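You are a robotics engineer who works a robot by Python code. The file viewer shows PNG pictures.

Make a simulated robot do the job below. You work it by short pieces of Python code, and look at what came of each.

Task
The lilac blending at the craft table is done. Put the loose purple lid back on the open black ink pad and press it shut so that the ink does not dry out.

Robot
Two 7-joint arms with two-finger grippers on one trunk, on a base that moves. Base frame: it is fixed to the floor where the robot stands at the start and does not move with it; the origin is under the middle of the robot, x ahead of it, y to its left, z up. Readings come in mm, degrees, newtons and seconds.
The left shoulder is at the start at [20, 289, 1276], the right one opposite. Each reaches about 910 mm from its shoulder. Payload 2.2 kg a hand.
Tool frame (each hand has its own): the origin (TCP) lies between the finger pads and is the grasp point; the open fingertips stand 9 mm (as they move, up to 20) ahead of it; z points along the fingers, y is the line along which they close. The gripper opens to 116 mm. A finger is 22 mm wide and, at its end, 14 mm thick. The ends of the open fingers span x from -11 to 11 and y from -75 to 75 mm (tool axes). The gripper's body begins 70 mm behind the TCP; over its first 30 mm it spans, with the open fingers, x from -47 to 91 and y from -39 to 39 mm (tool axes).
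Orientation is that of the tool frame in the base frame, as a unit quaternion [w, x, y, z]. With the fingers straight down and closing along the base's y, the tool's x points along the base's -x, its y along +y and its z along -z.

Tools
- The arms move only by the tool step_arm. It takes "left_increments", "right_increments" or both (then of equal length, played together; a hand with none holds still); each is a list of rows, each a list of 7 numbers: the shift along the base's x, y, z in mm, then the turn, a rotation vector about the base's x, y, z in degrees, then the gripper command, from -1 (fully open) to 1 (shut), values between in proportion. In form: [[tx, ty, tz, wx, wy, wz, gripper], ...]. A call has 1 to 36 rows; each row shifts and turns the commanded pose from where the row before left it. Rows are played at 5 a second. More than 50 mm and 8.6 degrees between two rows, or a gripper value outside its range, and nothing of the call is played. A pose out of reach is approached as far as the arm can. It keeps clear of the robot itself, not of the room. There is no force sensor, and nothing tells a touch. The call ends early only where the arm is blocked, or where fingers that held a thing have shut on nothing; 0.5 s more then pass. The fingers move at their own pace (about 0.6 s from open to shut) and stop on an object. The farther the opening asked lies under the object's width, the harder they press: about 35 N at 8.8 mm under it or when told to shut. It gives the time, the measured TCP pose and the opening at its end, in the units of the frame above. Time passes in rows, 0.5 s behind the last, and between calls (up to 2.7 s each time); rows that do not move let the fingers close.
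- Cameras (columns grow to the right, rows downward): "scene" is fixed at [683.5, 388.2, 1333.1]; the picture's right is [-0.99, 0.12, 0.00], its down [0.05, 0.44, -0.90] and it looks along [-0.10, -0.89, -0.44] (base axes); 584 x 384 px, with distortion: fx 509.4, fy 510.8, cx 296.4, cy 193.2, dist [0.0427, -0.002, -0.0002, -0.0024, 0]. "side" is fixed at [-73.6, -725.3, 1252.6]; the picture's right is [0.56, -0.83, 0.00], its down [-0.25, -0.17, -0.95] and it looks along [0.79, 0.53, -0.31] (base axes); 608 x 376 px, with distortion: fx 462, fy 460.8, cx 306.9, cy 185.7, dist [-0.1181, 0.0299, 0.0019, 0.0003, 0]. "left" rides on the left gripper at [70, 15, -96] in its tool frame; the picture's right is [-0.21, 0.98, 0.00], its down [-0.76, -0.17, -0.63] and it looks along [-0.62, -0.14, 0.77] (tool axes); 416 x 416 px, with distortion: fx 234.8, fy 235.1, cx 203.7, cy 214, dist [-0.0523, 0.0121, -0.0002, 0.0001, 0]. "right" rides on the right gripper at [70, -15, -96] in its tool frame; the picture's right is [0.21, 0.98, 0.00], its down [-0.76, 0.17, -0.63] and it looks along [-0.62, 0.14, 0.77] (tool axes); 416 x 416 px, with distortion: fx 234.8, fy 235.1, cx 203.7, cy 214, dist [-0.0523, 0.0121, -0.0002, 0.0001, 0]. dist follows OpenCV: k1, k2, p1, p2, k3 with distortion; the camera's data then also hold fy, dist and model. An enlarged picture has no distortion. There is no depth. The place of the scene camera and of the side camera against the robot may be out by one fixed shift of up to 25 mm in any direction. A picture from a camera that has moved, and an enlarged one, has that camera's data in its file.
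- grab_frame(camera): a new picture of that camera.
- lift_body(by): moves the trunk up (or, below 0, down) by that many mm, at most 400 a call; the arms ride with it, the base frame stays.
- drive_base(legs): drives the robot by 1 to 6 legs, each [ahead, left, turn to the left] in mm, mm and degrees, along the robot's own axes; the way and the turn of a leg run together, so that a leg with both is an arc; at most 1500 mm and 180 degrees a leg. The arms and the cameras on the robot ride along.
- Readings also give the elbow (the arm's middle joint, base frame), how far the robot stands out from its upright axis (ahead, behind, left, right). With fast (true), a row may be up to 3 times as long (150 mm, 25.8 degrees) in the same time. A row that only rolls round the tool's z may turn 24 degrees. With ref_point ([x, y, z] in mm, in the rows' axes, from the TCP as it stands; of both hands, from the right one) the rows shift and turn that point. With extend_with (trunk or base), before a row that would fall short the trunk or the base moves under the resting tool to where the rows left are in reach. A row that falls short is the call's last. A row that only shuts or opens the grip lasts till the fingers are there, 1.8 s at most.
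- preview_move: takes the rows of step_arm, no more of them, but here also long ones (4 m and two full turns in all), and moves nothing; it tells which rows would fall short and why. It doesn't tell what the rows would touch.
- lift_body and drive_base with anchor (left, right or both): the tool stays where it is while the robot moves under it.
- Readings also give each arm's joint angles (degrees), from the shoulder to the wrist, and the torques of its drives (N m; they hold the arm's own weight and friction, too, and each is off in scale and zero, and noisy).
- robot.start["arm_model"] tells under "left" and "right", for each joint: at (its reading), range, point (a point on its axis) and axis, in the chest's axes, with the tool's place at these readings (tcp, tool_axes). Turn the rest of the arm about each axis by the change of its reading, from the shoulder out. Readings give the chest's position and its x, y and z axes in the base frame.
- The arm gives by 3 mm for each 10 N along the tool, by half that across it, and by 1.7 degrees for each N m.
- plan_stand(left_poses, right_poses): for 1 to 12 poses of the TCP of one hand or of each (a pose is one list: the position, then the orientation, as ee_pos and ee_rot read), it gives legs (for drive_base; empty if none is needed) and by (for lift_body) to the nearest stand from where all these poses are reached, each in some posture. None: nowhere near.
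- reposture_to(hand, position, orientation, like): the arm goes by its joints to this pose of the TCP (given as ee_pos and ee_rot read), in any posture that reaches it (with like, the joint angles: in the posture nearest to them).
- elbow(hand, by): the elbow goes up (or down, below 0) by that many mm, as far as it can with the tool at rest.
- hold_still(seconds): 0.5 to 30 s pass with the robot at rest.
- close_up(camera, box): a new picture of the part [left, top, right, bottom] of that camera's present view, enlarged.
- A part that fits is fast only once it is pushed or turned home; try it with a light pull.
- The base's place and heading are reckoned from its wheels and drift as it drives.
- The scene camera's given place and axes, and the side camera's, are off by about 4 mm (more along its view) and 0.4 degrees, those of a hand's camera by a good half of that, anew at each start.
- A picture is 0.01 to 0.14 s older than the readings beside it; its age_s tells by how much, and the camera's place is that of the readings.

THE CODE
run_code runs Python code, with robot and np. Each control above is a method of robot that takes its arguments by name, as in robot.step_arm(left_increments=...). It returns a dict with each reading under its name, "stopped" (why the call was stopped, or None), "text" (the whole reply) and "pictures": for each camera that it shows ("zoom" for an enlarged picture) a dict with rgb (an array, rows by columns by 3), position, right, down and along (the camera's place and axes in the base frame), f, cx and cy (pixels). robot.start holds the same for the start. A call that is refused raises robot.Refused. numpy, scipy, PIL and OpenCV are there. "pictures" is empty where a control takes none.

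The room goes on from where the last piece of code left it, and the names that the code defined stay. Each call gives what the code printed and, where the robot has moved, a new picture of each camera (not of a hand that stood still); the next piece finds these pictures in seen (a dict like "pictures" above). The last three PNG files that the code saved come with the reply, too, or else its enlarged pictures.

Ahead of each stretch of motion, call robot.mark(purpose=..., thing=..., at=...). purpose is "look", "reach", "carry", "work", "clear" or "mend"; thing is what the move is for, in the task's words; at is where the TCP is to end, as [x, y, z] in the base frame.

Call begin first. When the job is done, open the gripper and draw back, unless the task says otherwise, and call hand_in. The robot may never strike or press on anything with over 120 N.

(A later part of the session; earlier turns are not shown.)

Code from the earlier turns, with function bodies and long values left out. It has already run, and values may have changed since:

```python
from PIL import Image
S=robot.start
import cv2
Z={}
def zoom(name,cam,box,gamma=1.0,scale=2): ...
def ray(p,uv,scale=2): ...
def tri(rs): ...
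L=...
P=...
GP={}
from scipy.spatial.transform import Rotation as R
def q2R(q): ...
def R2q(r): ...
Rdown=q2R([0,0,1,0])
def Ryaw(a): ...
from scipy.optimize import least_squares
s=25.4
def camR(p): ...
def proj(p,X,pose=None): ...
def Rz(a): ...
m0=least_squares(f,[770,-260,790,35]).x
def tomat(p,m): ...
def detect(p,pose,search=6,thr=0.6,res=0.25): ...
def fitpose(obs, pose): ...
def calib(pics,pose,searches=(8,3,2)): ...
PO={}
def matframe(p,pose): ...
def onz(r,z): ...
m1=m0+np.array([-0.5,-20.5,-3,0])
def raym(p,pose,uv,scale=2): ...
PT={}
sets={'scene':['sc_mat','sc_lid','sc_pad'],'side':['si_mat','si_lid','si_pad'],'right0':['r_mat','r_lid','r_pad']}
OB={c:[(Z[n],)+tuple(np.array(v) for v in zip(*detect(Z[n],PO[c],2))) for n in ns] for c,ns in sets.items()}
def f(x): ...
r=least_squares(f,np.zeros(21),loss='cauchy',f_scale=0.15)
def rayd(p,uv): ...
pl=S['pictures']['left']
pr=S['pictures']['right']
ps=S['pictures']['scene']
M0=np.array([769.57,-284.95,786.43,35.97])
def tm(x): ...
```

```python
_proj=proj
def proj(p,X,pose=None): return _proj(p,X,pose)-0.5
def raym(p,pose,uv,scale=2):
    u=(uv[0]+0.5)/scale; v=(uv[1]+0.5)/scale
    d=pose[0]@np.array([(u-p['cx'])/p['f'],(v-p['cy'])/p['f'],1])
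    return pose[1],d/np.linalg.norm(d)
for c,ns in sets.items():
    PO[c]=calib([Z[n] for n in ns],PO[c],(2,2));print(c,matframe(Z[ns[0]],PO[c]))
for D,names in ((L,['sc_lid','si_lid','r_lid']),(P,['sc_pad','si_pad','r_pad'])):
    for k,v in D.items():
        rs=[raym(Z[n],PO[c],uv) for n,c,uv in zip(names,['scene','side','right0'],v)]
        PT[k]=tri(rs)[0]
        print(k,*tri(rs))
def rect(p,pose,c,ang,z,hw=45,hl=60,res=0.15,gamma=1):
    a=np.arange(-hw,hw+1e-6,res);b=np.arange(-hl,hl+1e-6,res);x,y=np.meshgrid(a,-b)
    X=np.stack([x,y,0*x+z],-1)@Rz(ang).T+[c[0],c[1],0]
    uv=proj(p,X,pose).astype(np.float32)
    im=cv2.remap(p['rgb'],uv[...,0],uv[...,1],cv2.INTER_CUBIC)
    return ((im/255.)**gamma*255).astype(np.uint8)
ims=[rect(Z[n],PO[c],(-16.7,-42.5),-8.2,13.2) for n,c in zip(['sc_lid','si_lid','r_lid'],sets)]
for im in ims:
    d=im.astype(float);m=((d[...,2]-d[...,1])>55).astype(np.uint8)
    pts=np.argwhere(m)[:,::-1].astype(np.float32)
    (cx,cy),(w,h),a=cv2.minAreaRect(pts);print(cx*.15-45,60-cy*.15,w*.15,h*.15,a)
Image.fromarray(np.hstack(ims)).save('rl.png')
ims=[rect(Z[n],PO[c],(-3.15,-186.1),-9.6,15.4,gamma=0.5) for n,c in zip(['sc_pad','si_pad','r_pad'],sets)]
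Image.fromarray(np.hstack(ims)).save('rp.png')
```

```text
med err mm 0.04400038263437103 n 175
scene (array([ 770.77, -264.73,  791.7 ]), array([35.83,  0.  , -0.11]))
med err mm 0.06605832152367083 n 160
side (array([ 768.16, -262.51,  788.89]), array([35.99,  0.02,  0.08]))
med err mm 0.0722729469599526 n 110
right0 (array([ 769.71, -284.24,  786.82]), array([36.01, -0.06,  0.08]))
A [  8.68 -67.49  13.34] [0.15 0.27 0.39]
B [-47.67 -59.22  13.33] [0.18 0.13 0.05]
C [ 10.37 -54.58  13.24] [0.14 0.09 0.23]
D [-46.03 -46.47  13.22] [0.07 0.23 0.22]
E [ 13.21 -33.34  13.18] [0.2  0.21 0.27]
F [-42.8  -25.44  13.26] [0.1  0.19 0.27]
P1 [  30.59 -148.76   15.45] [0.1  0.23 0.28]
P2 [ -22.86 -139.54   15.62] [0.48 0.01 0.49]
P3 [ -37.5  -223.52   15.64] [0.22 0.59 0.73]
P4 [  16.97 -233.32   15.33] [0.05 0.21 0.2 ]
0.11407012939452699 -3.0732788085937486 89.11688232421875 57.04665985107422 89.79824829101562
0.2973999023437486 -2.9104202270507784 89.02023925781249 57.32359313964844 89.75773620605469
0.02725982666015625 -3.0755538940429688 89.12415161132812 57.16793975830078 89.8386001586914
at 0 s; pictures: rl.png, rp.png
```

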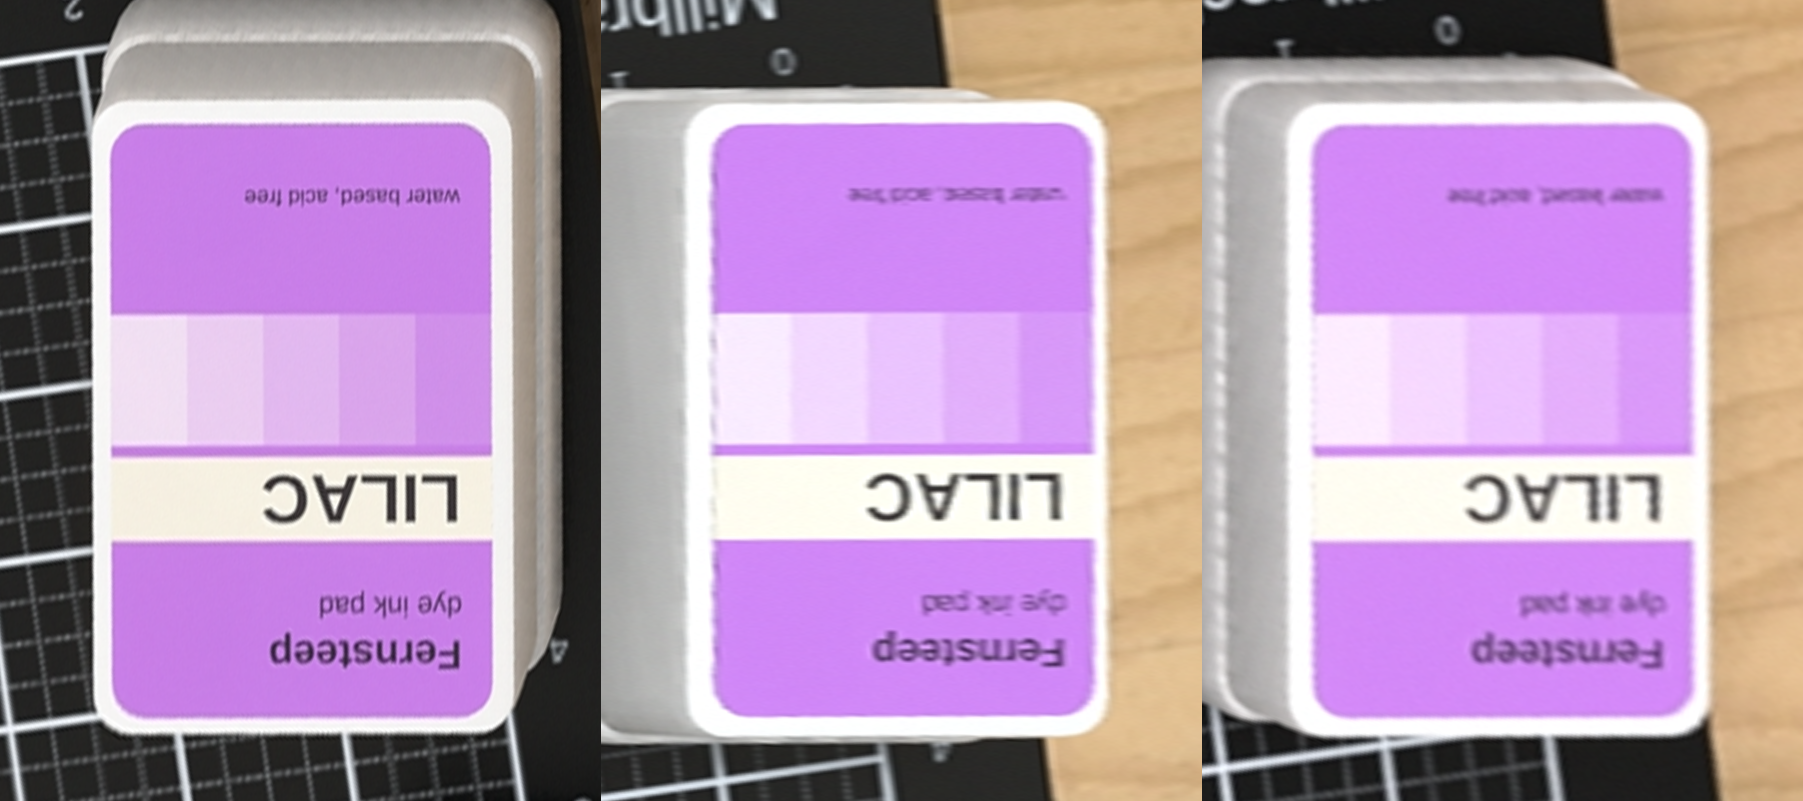

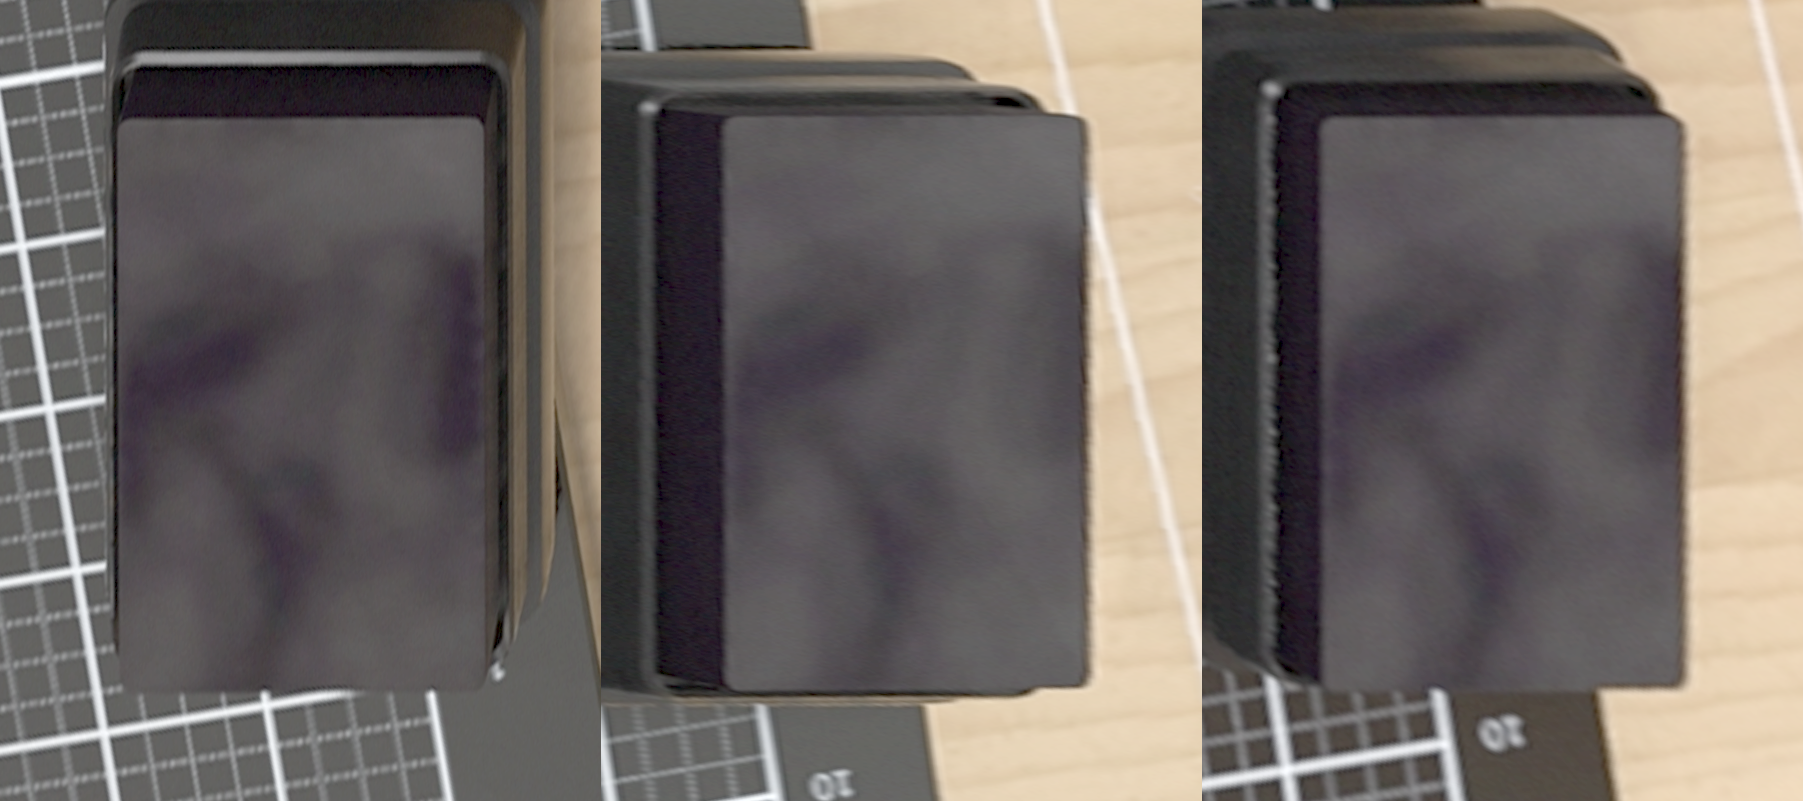

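```python
LID=np.array([-17.0,-45.5,0]);LIDa=-8.0
PAD=np.array([-2.9,-186.45,0]);PADa=-9.5
M0=np.array([769.7,-284.2,786.8,36.0])
def m2b(x,M=None):
    M=M0 if M is None else M
    return Rz(M[3])@np.array(x,float)+M[:3]
print(m2b(LID),m2b(PAD))
for st in ([450,30],[400,0],[375,-40],[500,40]):
    cur=np.array(S['right_ee_pos'])+[st[0],st[1],0]
    w=[m2b(LID)+[0,0,90],m2b(LID)+[0,0,20],m2b(LID)+[0,0,60],m2b(PAD)+[0,0,60],m2b(PAD)+[0,0,10],m2b(PAD)+[0,0,150]]
    rows=[]
    for k,x in enumerate(w):
        rows.append(list(x-cur)+[0,0,-62 if k==0 else 0,-1]);cur=x
    r=robot.preview_move(right_increments=rows);print(st,r['text'])
print(r.keys())
print('stool',onz(rayd(S['pictures']['side'],(232,331)),0),onz(rayd(S['pictures']['side'],(297,317)),0))
```

```text
[ 782.69 -331.    786.8 ] [ 876.95 -436.75  786.8 ]
[450, 30] every row is in reach
[400, 0] every row is in reach
[375, -40] every row is in reach
[500, 40] every row is in reach
dict_keys(['stopped', 'text', 'every row is in reach', 'pictures'])
stool [1180.68  534.1     0.  ] [1437.34  358.13    0.  ]
at 0 s; pictures: scene, side
```

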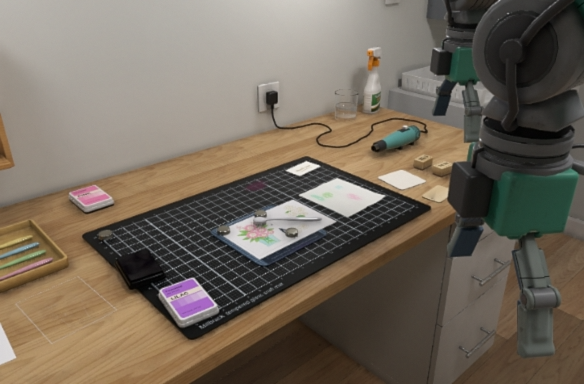

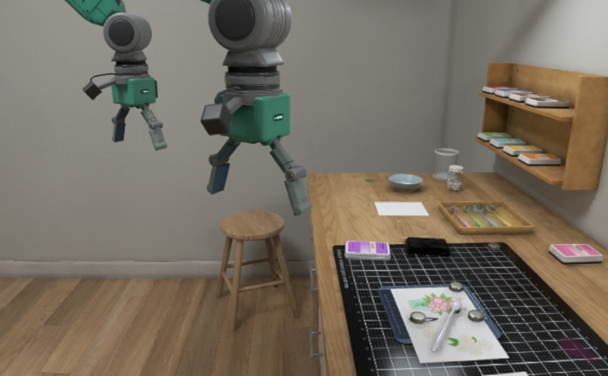

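```python
robot.mark(purpose='reach',thing='purple lid',at=[777,-393,1064])
r=robot.drive_base(legs=[[440,0,0]]);print(r['text']);last=r
```

```text
time_s: 3.8
left_ee_pos: [915.7, 27.3, 1057.0]
left_ee_rot: [-0.002, -0.001, 1.0, 0.001]
left_grip_width: 114.4
left_joint angles: [130.8, -7.1, 35.9, 95.3, -33.0, -44.1, 54.8]
left_joint torques: [20.27, 5.26, 4.68, -7.0, 0.09, -0.1, 0.08]
left_elbow: [749.9, 224.3, 1490.5]
right_ee_pos: [779.9, -393.6, 1063.5]
right_ee_rot: [-0.002, -0.002, 1.0, 0.002]
right_grip_width: 114.3
right_joint angles: [144.6, -13.8, -29.2, 134.5, -121.3, 32.0, 107.5]
right_joint torques: [13.91, -0.95, -2.86, -3.16, -0.25, 0.14, -0.09]
right_elbow: [689.3, -217.4, 1552.4]
trunk travel left (down, up): [-419.0, 71.0]
robot x, y, heading: [445.0, -1.2, 0.1]
stands out: [531.0, 309.0, 351.0, 468.0]
chest position: [447.8, -3.4, 1274.3]
chest axes: [[1.0, 0.0016, -0.0044], [-0.0016, 1.0, 0.0012], [0.0044, -0.0012, 1.0]]
at 4 s; pictures: scene, right, left, side
```

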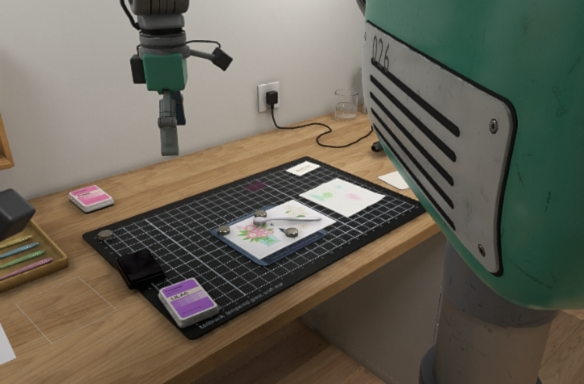

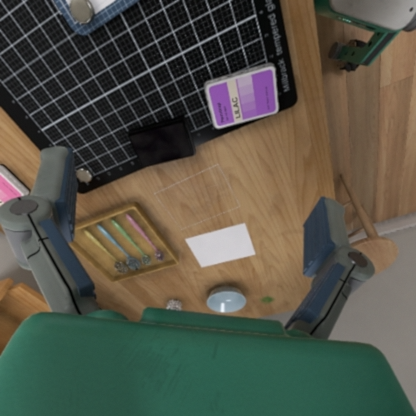

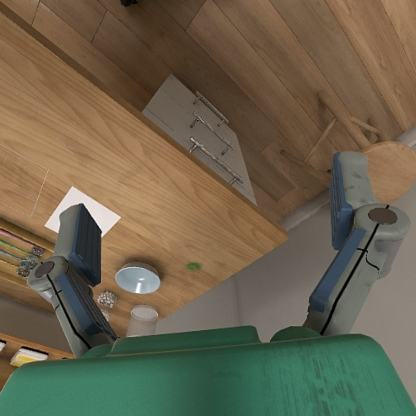

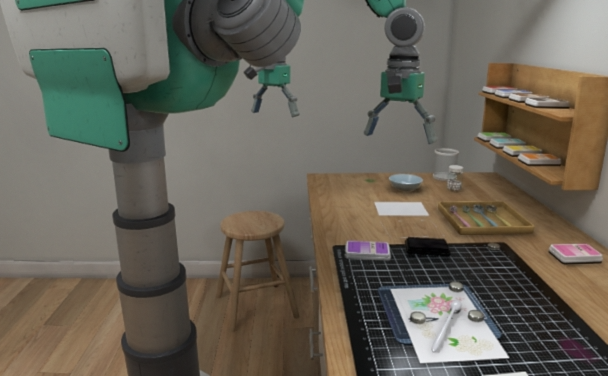

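```python
HE=[]
def handcal(boxes,M,rd):
    ps=[robot.close_up(camera='right',box=b)['pictures']['zoom'] for b in boxes]
    pose=calib(ps,tomat(ps[0],M))
    mf=matframe(ps[0],pose);print(mf)
    HE.append((ps,pose,np.array(rd['right_ee_pos']),np.array(rd['right_ee_rot'])))
    return ps,pose,mf
ps1,pose1,mf1=handcal([[0,0,190,190],[110,0,300,190]],M0,last)
zoom('sc_f1','scene',[120,85,235,161],0.7)
zoom('si_f1','side',[350,88,455,153],0.7)
zoom('r_f1','right',[0,0,416,416],0.7);
```

```text
med err mm 0.016819248055733642 n 96
(array([ 765.28, -289.28,  785.08]), array([35.93, -0.1 , -0.03]))
sc_f1 (385, 584, 3) 2591.7 892.7 547.2
si_f1 (378, 608, 3) 2602.0 -242.5 562.6
r_f1 (416, 416, 3) 222.0 203.6 213.8
at 4 s; pictures: sc_f1.png, si_f1.png, r_f1.png
```

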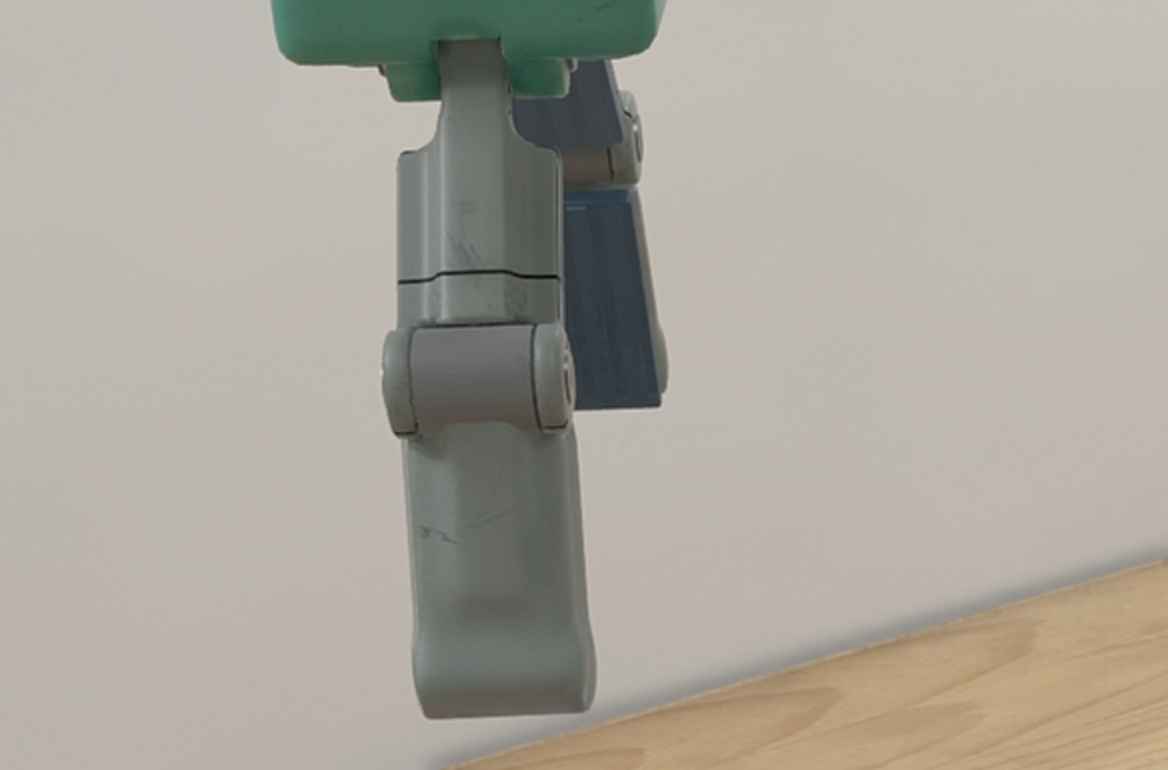

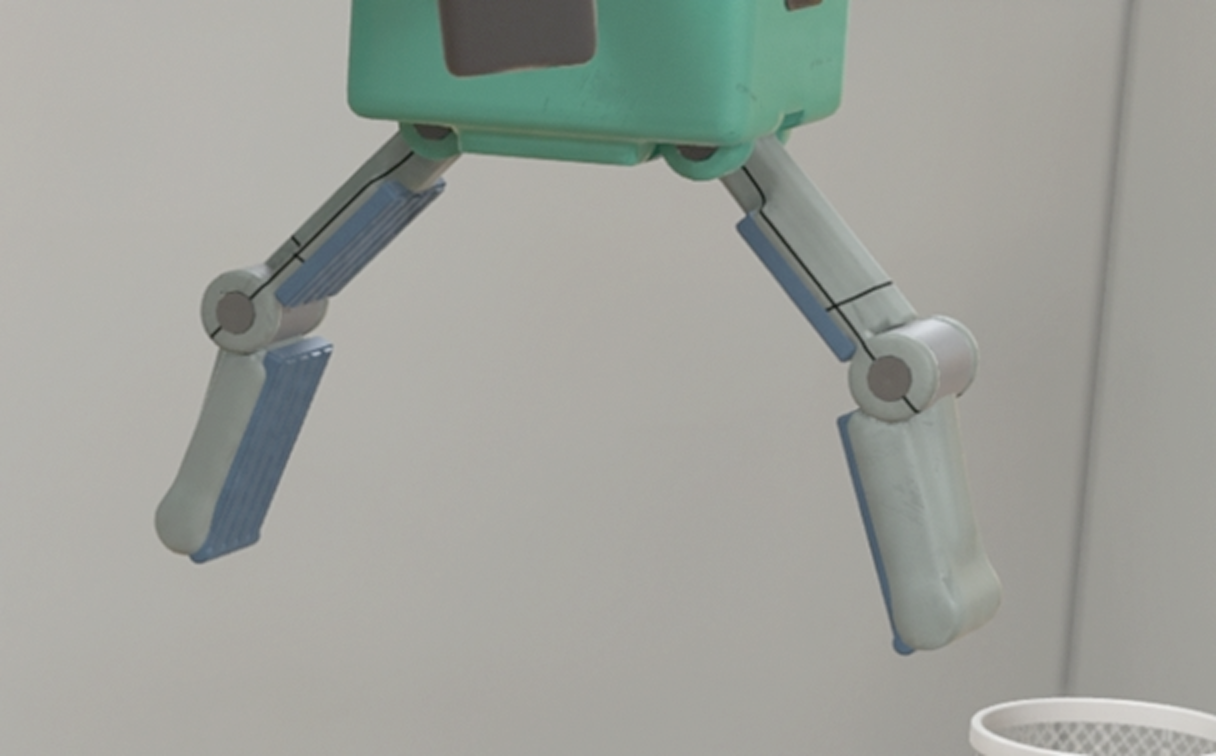

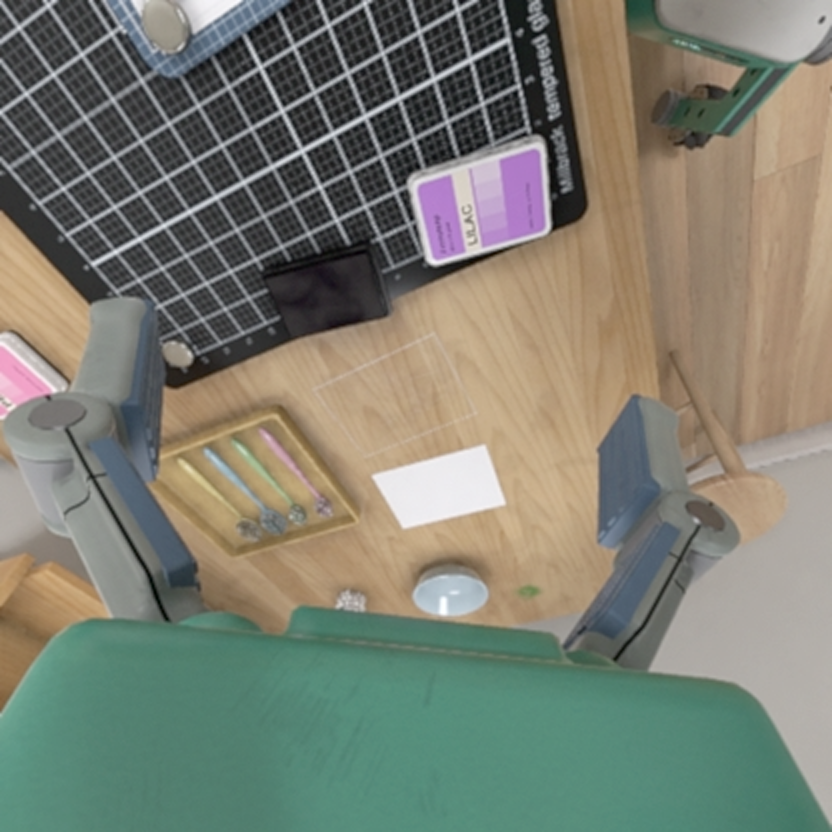

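```python
M1=np.array(list(mf1[0])+[mf1[1][0]])
def tri2(a,b,na,nb): return tri([raym(Z[na],PO['scene'],a),raym(Z[nb],PO['side'],b)])
Rt=q2R(last['right_ee_rot']).as_matrix();pt=np.array(last['right_ee_pos'])
for n,a,b,c in [('tip-',(661,406),(903,655),(150,301)),('cap-',(639,138),(889,378),(57,415)),('cap+',(568,378),(235,313),(707,515))]:
    x,e=tri2(a,b,'sc_f1','si_f1')
    x3,e3=tri([raym(Z['sc_f1'],PO['scene'],a),raym(Z['si_f1'],PO['side'],b),raym(Z['r_f1'],pose1,c)])
    print(n,x,e,'tool',Rt.T@(m2b(x,M1)-pt),Rt.T@(m2b(x3,M1)-pt),e3)
print(m2b(LID,M1),m2b(PAD,M1))
print('cam in tool',Rt.T@(ps1[0]['position']-pt),Rt.T@camR(ps1[0]))
```

```text
tip- [ -98.99 -140.97  268.15] [0.02 0.02] tool [ 12.28 -67.91  10.04] [ 11.91 -67.66   9.99] [0.4  0.18 0.43]
cap- [ -96.56 -135.34  314.68] [0.16 0.16] tool [ 13.78 -61.73 -36.45] [ 13.56 -61.69 -36.59] [0.38 0.02 0.39]
cap+ [-26.03 -37.34 314.79] [0.02 0.02] tool [ 13.69  59.02 -36.08] [ 13.54  59.01 -36.13] [0.15 0.11 0.22]
[ 778.21 -336.09  785.08] [ 872.34 -441.95  785.08]
cam in tool [ 69.74 -15.04 -94.38] [[ 0.21 -0.76 -0.62]
 [ 0.98  0.17  0.13]
 [ 0.   -0.63  0.77]]
at 4 s; pictures: none, as the robot has not moved
```

```python
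def gcmd(w): return float(np.clip(1-2*w/115.,-1,1))
def prof(n):
    if n<=2: return np.ones(n)/n
    w=np.minimum(np.minimum(np.arange(n)+1,n-np.arange(n))/2.2,1.);return w/w.sum()
def seg(d,rv,n,g0,g1):
    w=prof(n);c=np.cumsum(w)
    return [list(map(float,np.array(d)*a))+list(map(float,np.array(rv)*a))+[float(np.clip(g0+(g1-g0)*b,-1,1))] for a,b in zip(w,c)]
def delta(p,Rg,rd):
    return np.array(p)-np.array(rd['right_ee_pos']),(Rg*q2R(rd['right_ee_rot']).inv()).as_rotvec(degrees=True)
def show(r):
    print('stopped',r['stopped'],'t',r['time_s'],r['right_ee_pos'],(q2R(r['right_ee_rot'])*Rdown.inv()).as_euler('ZYX',degrees=True),'w',r['right_grip_width'],'\n q',r['right_joint angles'],'tau',r['right_joint torques'],'chest',r['chest position'])
tgt=m2b(LID,M1)+[0,0,45]
d,rv=delta(tgt,Ryaw(M1[3]+LIDa-90),last)
rows=seg(d,rv,10,-1,gcmd(84));print(np.array(rows))
print(robot.preview_move(right_increments=rows)['text'])
robot.mark(purpose='reach',thing='purple lid',at=[float(v) for v in tgt])
last=robot.step_arm(right_increments=rows);show(last);print(tgt)
```

```text
[[ -0.09   3.   -12.16  -0.02  -0.    -3.24  -0.97]
 [ -0.18   5.99 -24.31  -0.03  -0.01  -6.49  -0.92]
 [ -0.19   6.59 -26.75  -0.04  -0.01  -7.14  -0.85]
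 [ -0.19   6.59 -26.75  -0.04  -0.01  -7.14  -0.79]
 [ -0.19   6.59 -26.75  -0.04  -0.01  -7.14  -0.73]
 [ -0.19   6.59 -26.75  -0.04  -0.01  -7.14  -0.67]
 [ -0.19   6.59 -26.75  -0.04  -0.01  -7.14  -0.61]
 [ -0.19   6.59 -26.75  -0.04  -0.01  -7.14  -0.55]
 [ -0.18   5.99 -24.31  -0.03  -0.01  -6.49  -0.49]
 [ -0.09   3.   -12.16  -0.02  -0.    -3.24  -0.46]]
every row is in reach
stopped None t 6.2 [777.8, -336.5, 830.5] [-62.16  -0.3   -0.49] w 84.3 
 q [109.4, -7.0, -12.2, 122.4, -47.9, 18.1, 111.2] tau [18.46, 0.08, -0.91, 1.27, -0.22, 0.19, -0.19] chest [448.2, -3.1, 1273.3]
[ 778.21 -336.09  830.08]
at 6 s; pictures: scene, right, side
```

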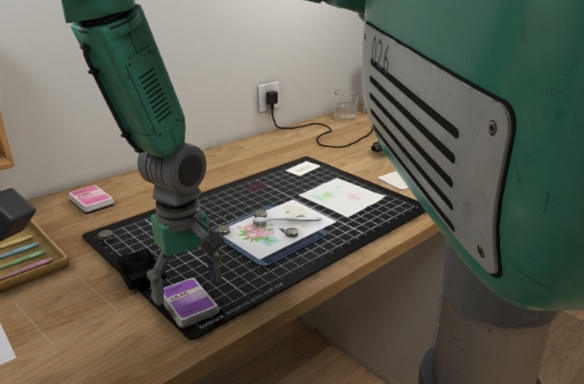

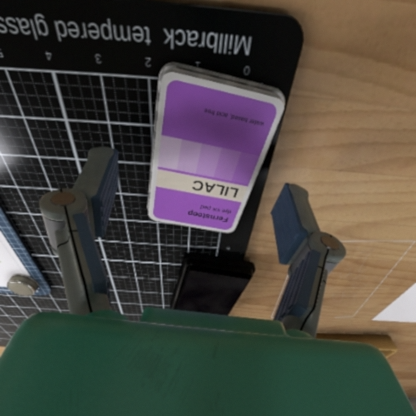

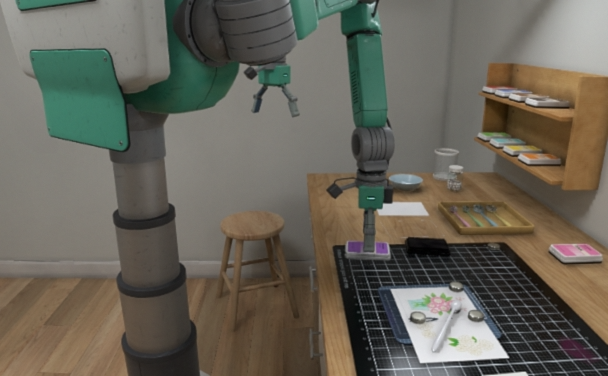

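```python
ps2,pose2,mf2=handcal([[0,40,170,210],[0,150,200,350]],M1,last)
zoom('sc_f2','scene',[125,245,245,325],0.7)
zoom('si_f2','side',[320,203,420,265],0.7)
zoom('r_f2','right',[30,30,360,360],0.7,3);
```

```text
med err mm 0.024683632641514033 n 43
(array([ 764.45, -286.07,  785.63]), array([35.94, -0.07, -0.  ]))
sc_f2 (385, 584, 3) 2463.5 826.7 -248.4
si_f2 (378, 608, 3) 2776.2 -78.4 -104.3
r_f2 (416, 416, 3) 282.6 219.3 232.4
at 6 s; pictures: sc_f2.png, si_f2.png, r_f2.png
```

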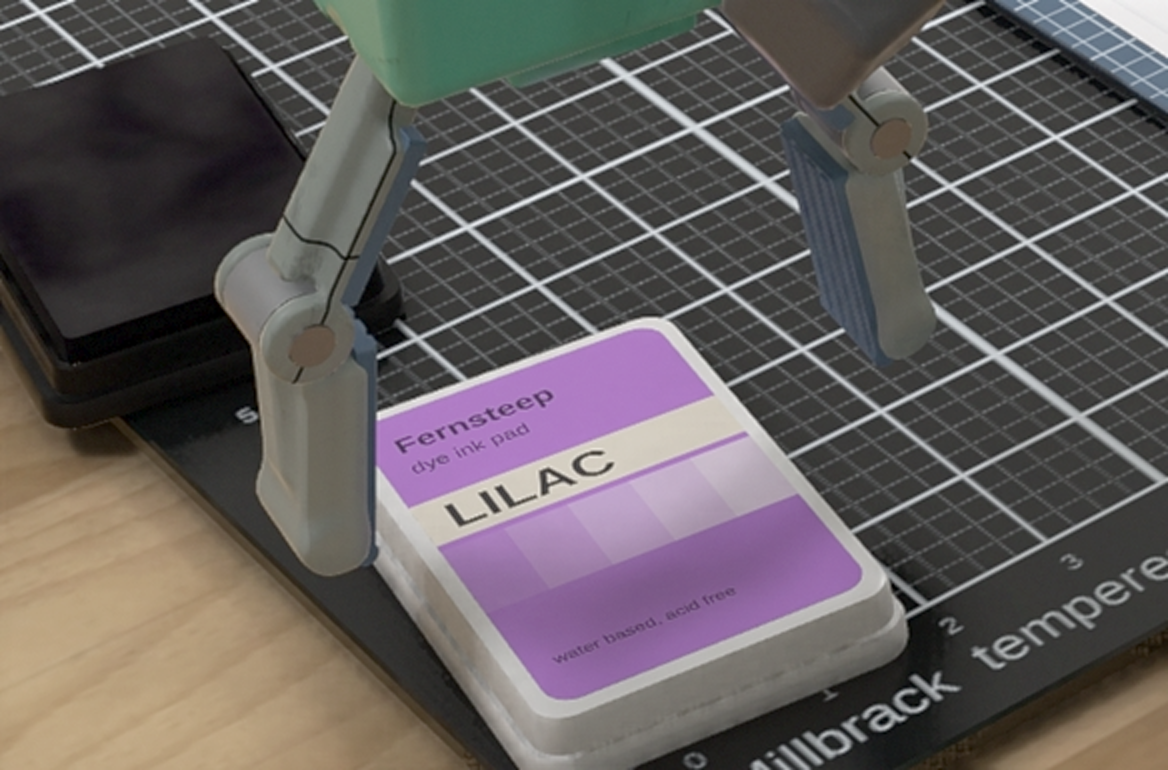

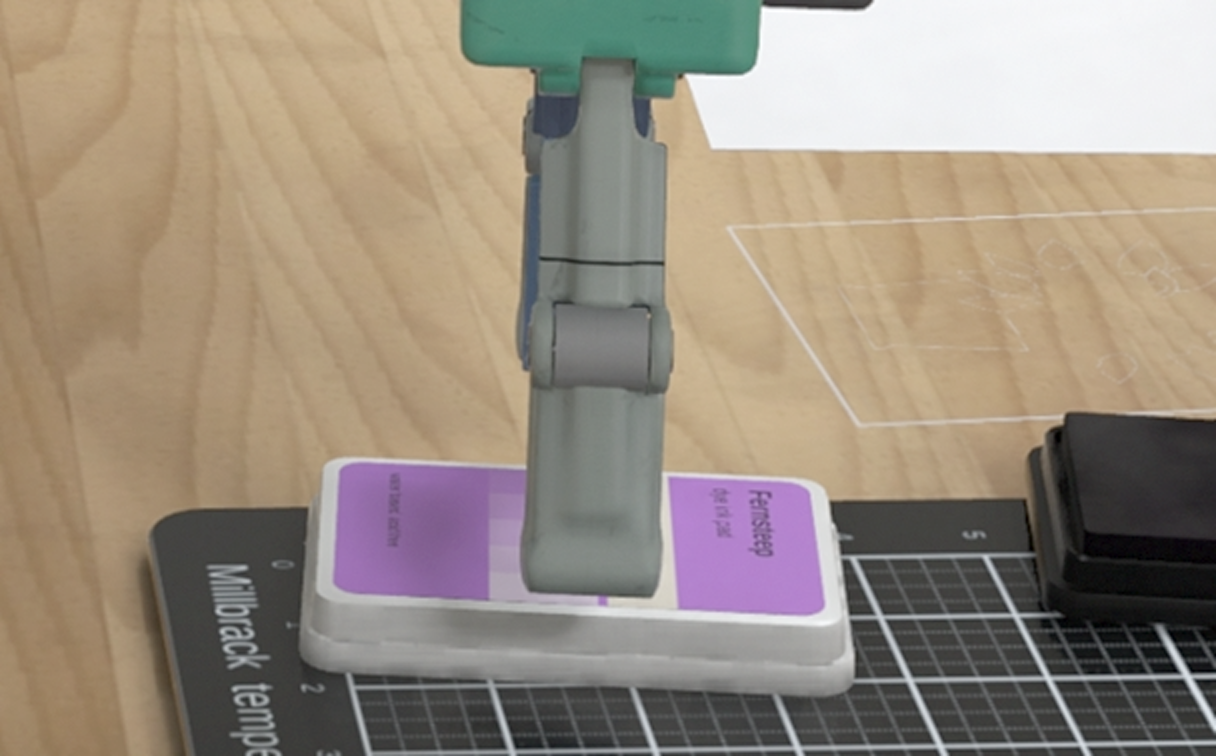

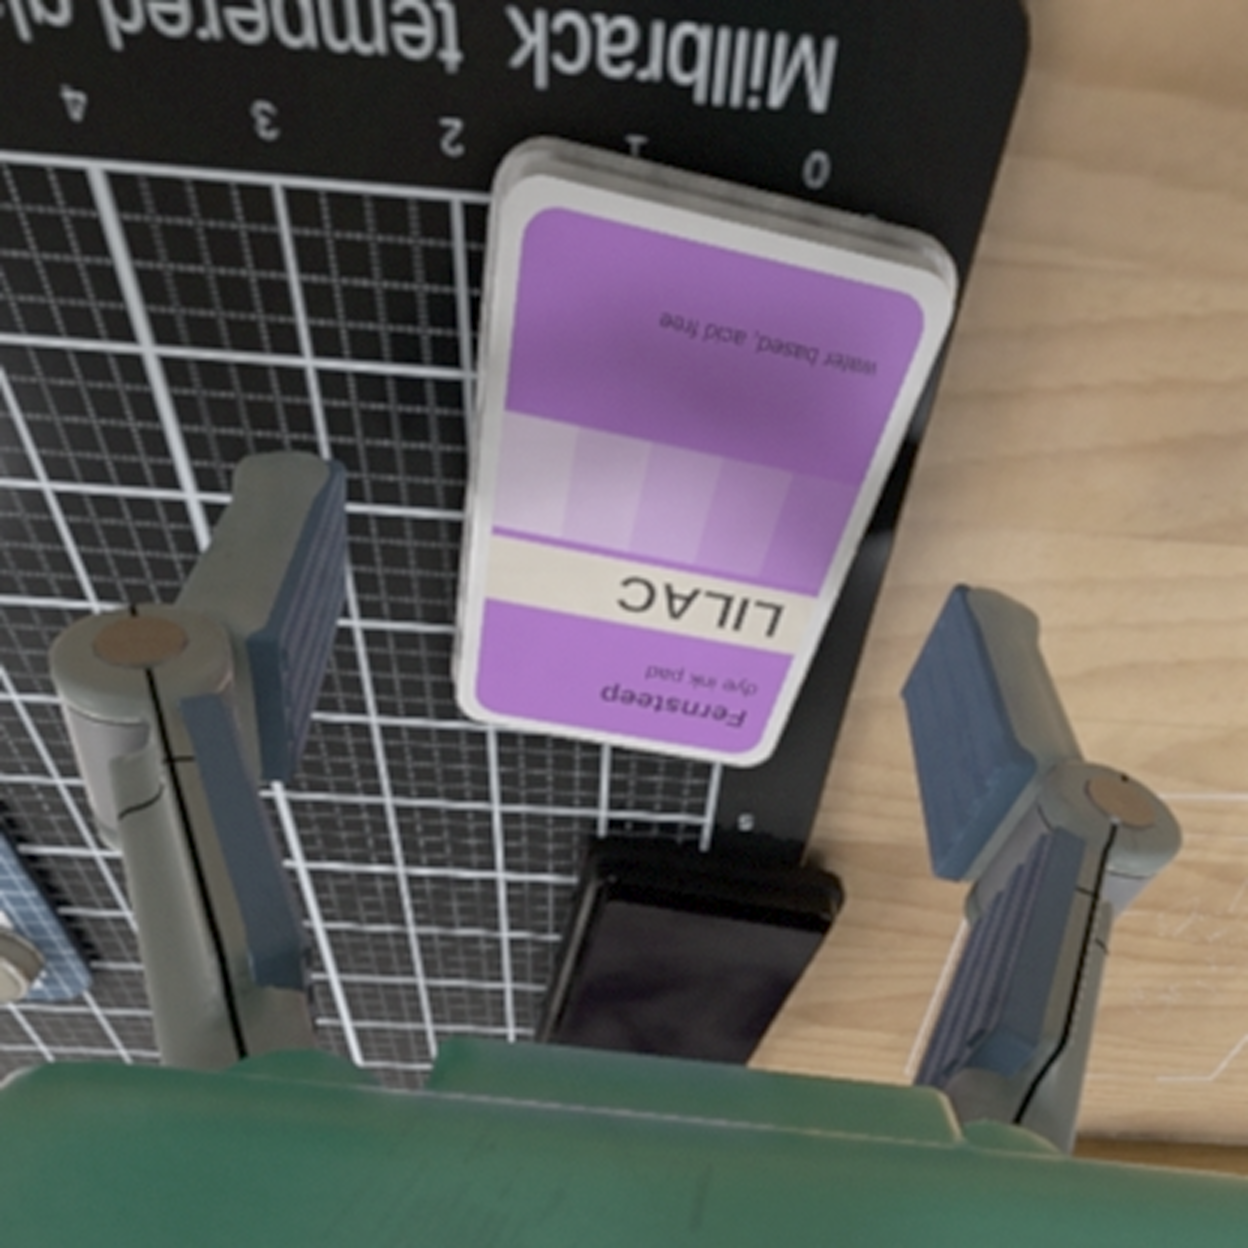

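```python
M2=np.array(list(mf2[0])+[mf2[1][0]])
Rt=q2R(last['right_ee_rot']).as_matrix();pt=np.array(last['right_ee_pos'])
print('cam in tool',Rt.T@(ps2[0]['position']-pt))
for n,a,c in [('tip-',(882,366),(337,462)),('tip+',(373,563),(962,585)),('cap-',(890,139),(141,641)),('cap+',(312,346),(1120,803))]:
    x,e=tri([raym(Z['sc_f2'],PO['scene'],a),raym(Z['r_f2'],pose2,c,3)])
    print(n,'lid frame',Rz(LIDa).T@(x-LID),e,'tool',Rt.T@(m2b(x,M2)-pt))
g=robot.grab_frame(camera='right');print(g['text']); print(g['pictures']['right']['position'],ps2[0]['position'],last['pictures'].keys())
def rr(w,l,r,z,n=8):
    pts=[]
    for k,(sx,sy) in enumerate([(1,1),(-1,1),(-1,-1),(1,-1)]):
        for a in np.linspace(k*90,k*90+90,n):
            pts.append([sx*(w/2-r)+r*np.cos(np.radians(a)),sy*(l/2-r)+r*np.sin(np.radians(a)),z])
    return np.array(pts)
def overlay(p,pose,loops,name,gamma=0.7,scale=2):
    im=cv2.resize(((p['rgb']/255.)**gamma*255).astype(np.uint8),None,fx=scale,fy=scale,interpolation=cv2.INTER_CUBIC)
    for X,col in loops:
        uv=(proj(p,X,pose)+0.5)*scale-0.5
        cv2.polylines(im,[np.round(uv*16).astype(np.int32)],True,col,1,cv2.LINE_AA,4)
    Image.fromarray(im).save(name)
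lidloops=[rr(63,95,6,13.2),rr(67,99,7,6.5),rr(67,99,7,0)]
padloops=[rr(55,86,1.5,15.5),rr(61,92,4,11),rr(67,99,7,4.5),rr(67,99,7,0)]
cols=[(255,0,0),(0,255,0),(0,128,255),(255,255,0)]
overlay(Z['sc_lid'],PO['scene'],[(l@Rz(LIDa).T+LID,c) for l,c in zip(lidloops,cols)],'o1.png')
overlay(Z['sc_pad'],PO['scene'],[(l@Rz(PADa).T+PAD,c) for l,c in zip(padloops,cols)],'o2.png',0.45)
overlay(Z['si_pad'],PO['side'],[(l@Rz(PADa).T+PAD,c) for l,c in zip(padloops,cols)],'o3.png',0.45)
```

```text
cam in tool [ 70.31 -14.31 -94.65]
tip- lid frame [-48.84   9.51  27.61] [0.01 0.01] tool [ 12.9  -47.38  17.6 ]
tip+ lid frame [44.35 10.06 27.15] [0.33 0.33] tool [13.62 45.81 17.26]
cap- lid frame [-53.12  11.14  74.05] [0.08 0.08] tool [ 14.28 -52.06 -28.82]
cap+ lid frame [49.35 11.39 73.36] [0.13 0.13] tool [ 14.71  50.4  -29.  ]
taken
[ 732.8 -280.2  924.9] [ 732.8 -280.2  924.9] dict_keys([])
at 6 s; pictures: o1.png, o2.png, o3.png
```

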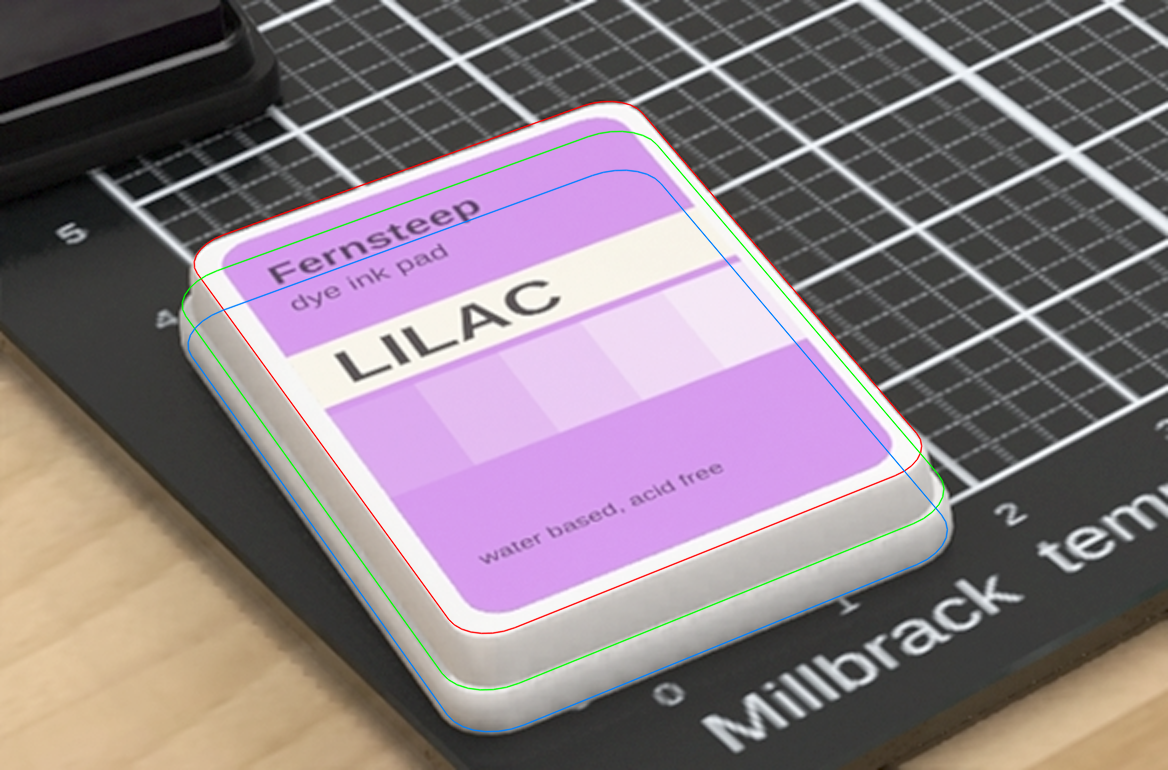

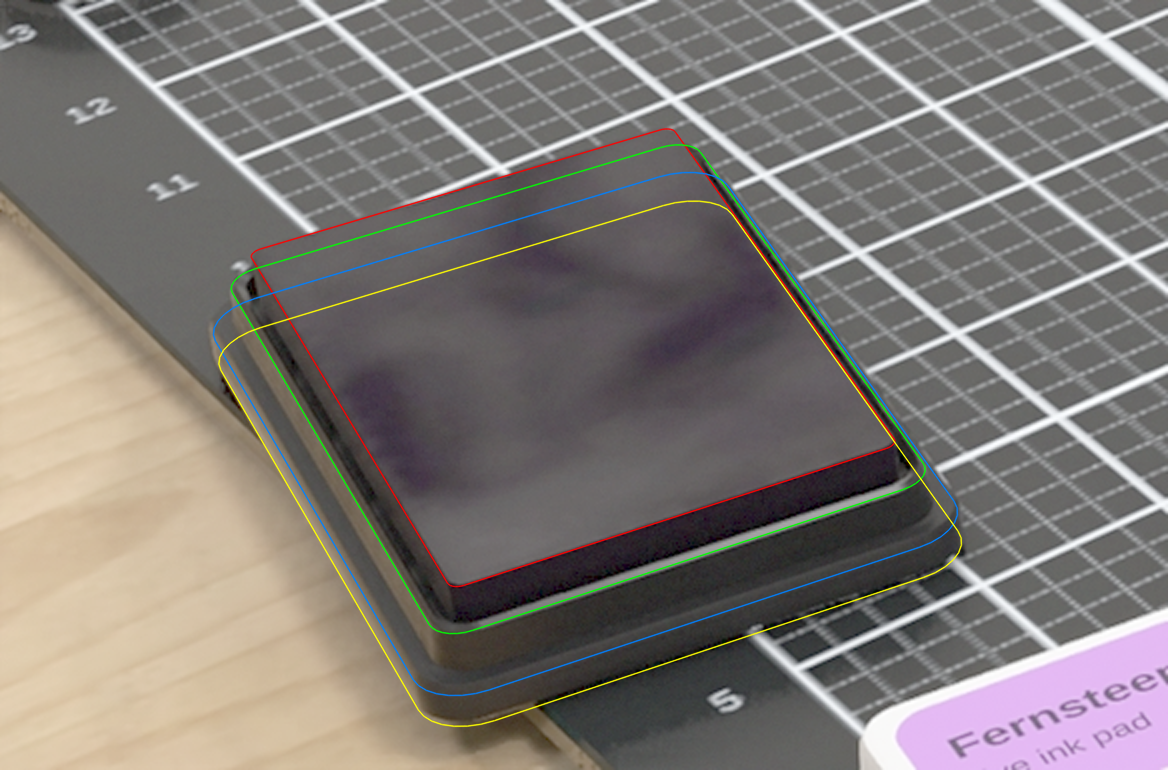

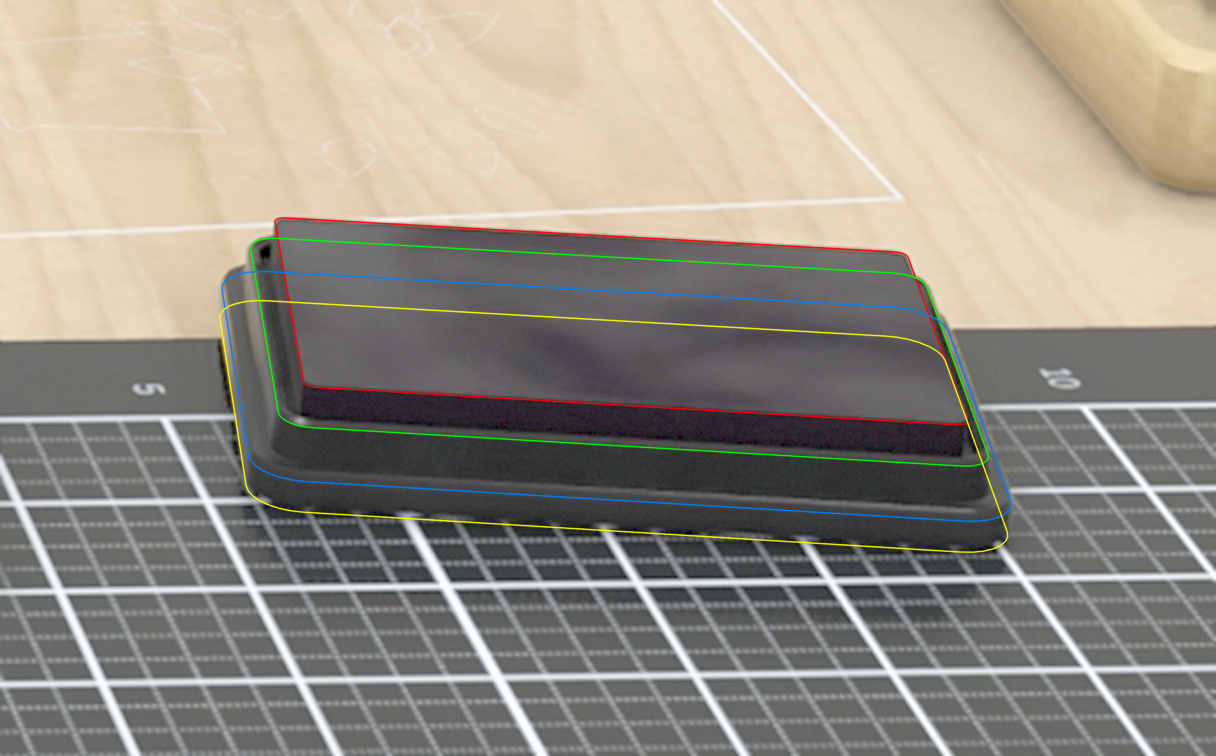

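```python
Rcs=[q2R(S['right_ee_rot']).as_matrix().T@camR(S['pictures']['right'])]+[q2R(h[3]).as_matrix().T@camR(h[0][0]) for h in HE]
Rct=R.from_matrix(np.array(Rcs)).mean().as_matrix()
print([R.from_matrix(a@Rct.T).as_rotvec(degrees=True) for a in Rcs])
Rtool=R.from_matrix(Rz(M2[3])@pose2[0]@Rct.T)
rv=(Ryaw(M2[3]+LIDa-90)*Rtool.inv()).as_rotvec(degrees=True);print(rv,'in lid axes',Rz(M2[3]+LIDa).T@rv)
assert np.linalg.norm(rv)<1.0
d=Rz(M2[3]+LIDa)@np.array([2.1,2.0,-22.3])
tgt=np.array(last['right_ee_pos'])+d
rows=seg(d,rv*0.8,4,gcmd(84),gcmd(78))+[[0,0,0,0,0,0,1]]
robot.mark(purpose='reach',thing='purple lid',at=[float(v) for v in tgt])
last=robot.step_arm(right_increments=rows);show(last);print(tgt)
ps3,pose3,mf3=handcal([[0,0,170,190],[0,150,200,350]],M2,last)
zoom('sc_f3','scene',[125,255,245,335],0.7)
zoom('si_f3','side',[320,208,420,270],0.7)
zoom('r_f3','right',[30,10,360,340],0.7,3);
```

```text
[array([-0.06, -0.01,  0.02]), array([ 0.09, -0.12,  0.05]), array([-0.03,  0.13, -0.07])]
[ 0.39 -0.39  0.03] in lid axes [ 0.17 -0.53  0.03]
stopped None t 9.1 [778.1, -332.1, 810.1] [-62.1    0.16   0.04] w 63.9 
 q [105.4, -8.6, -13.2, 120.0, -46.9, 20.8, 112.2] tau [17.82, -1.04, -1.56, 1.09, -0.16, -0.03, -0.04] chest [447.0, -3.0, 1274.4]
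[ 778.72 -333.75  808.2 ]
med err mm 0.015528215694205726 n 26
(array([ 764.42, -286.91,  786.92]), array([35.91, -0.08, -0.2 ]))
sc_f3 (385, 584, 3) 2463.5 826.7 -296.2
si_f3 (378, 608, 3) 2772.3 -78.4 -134.2
r_f3 (416, 416, 3) 281.6 219.2 258.1
at 9 s; pictures: scene, right, side, sc_f3.png, si_f3.png, r_f3.png
```

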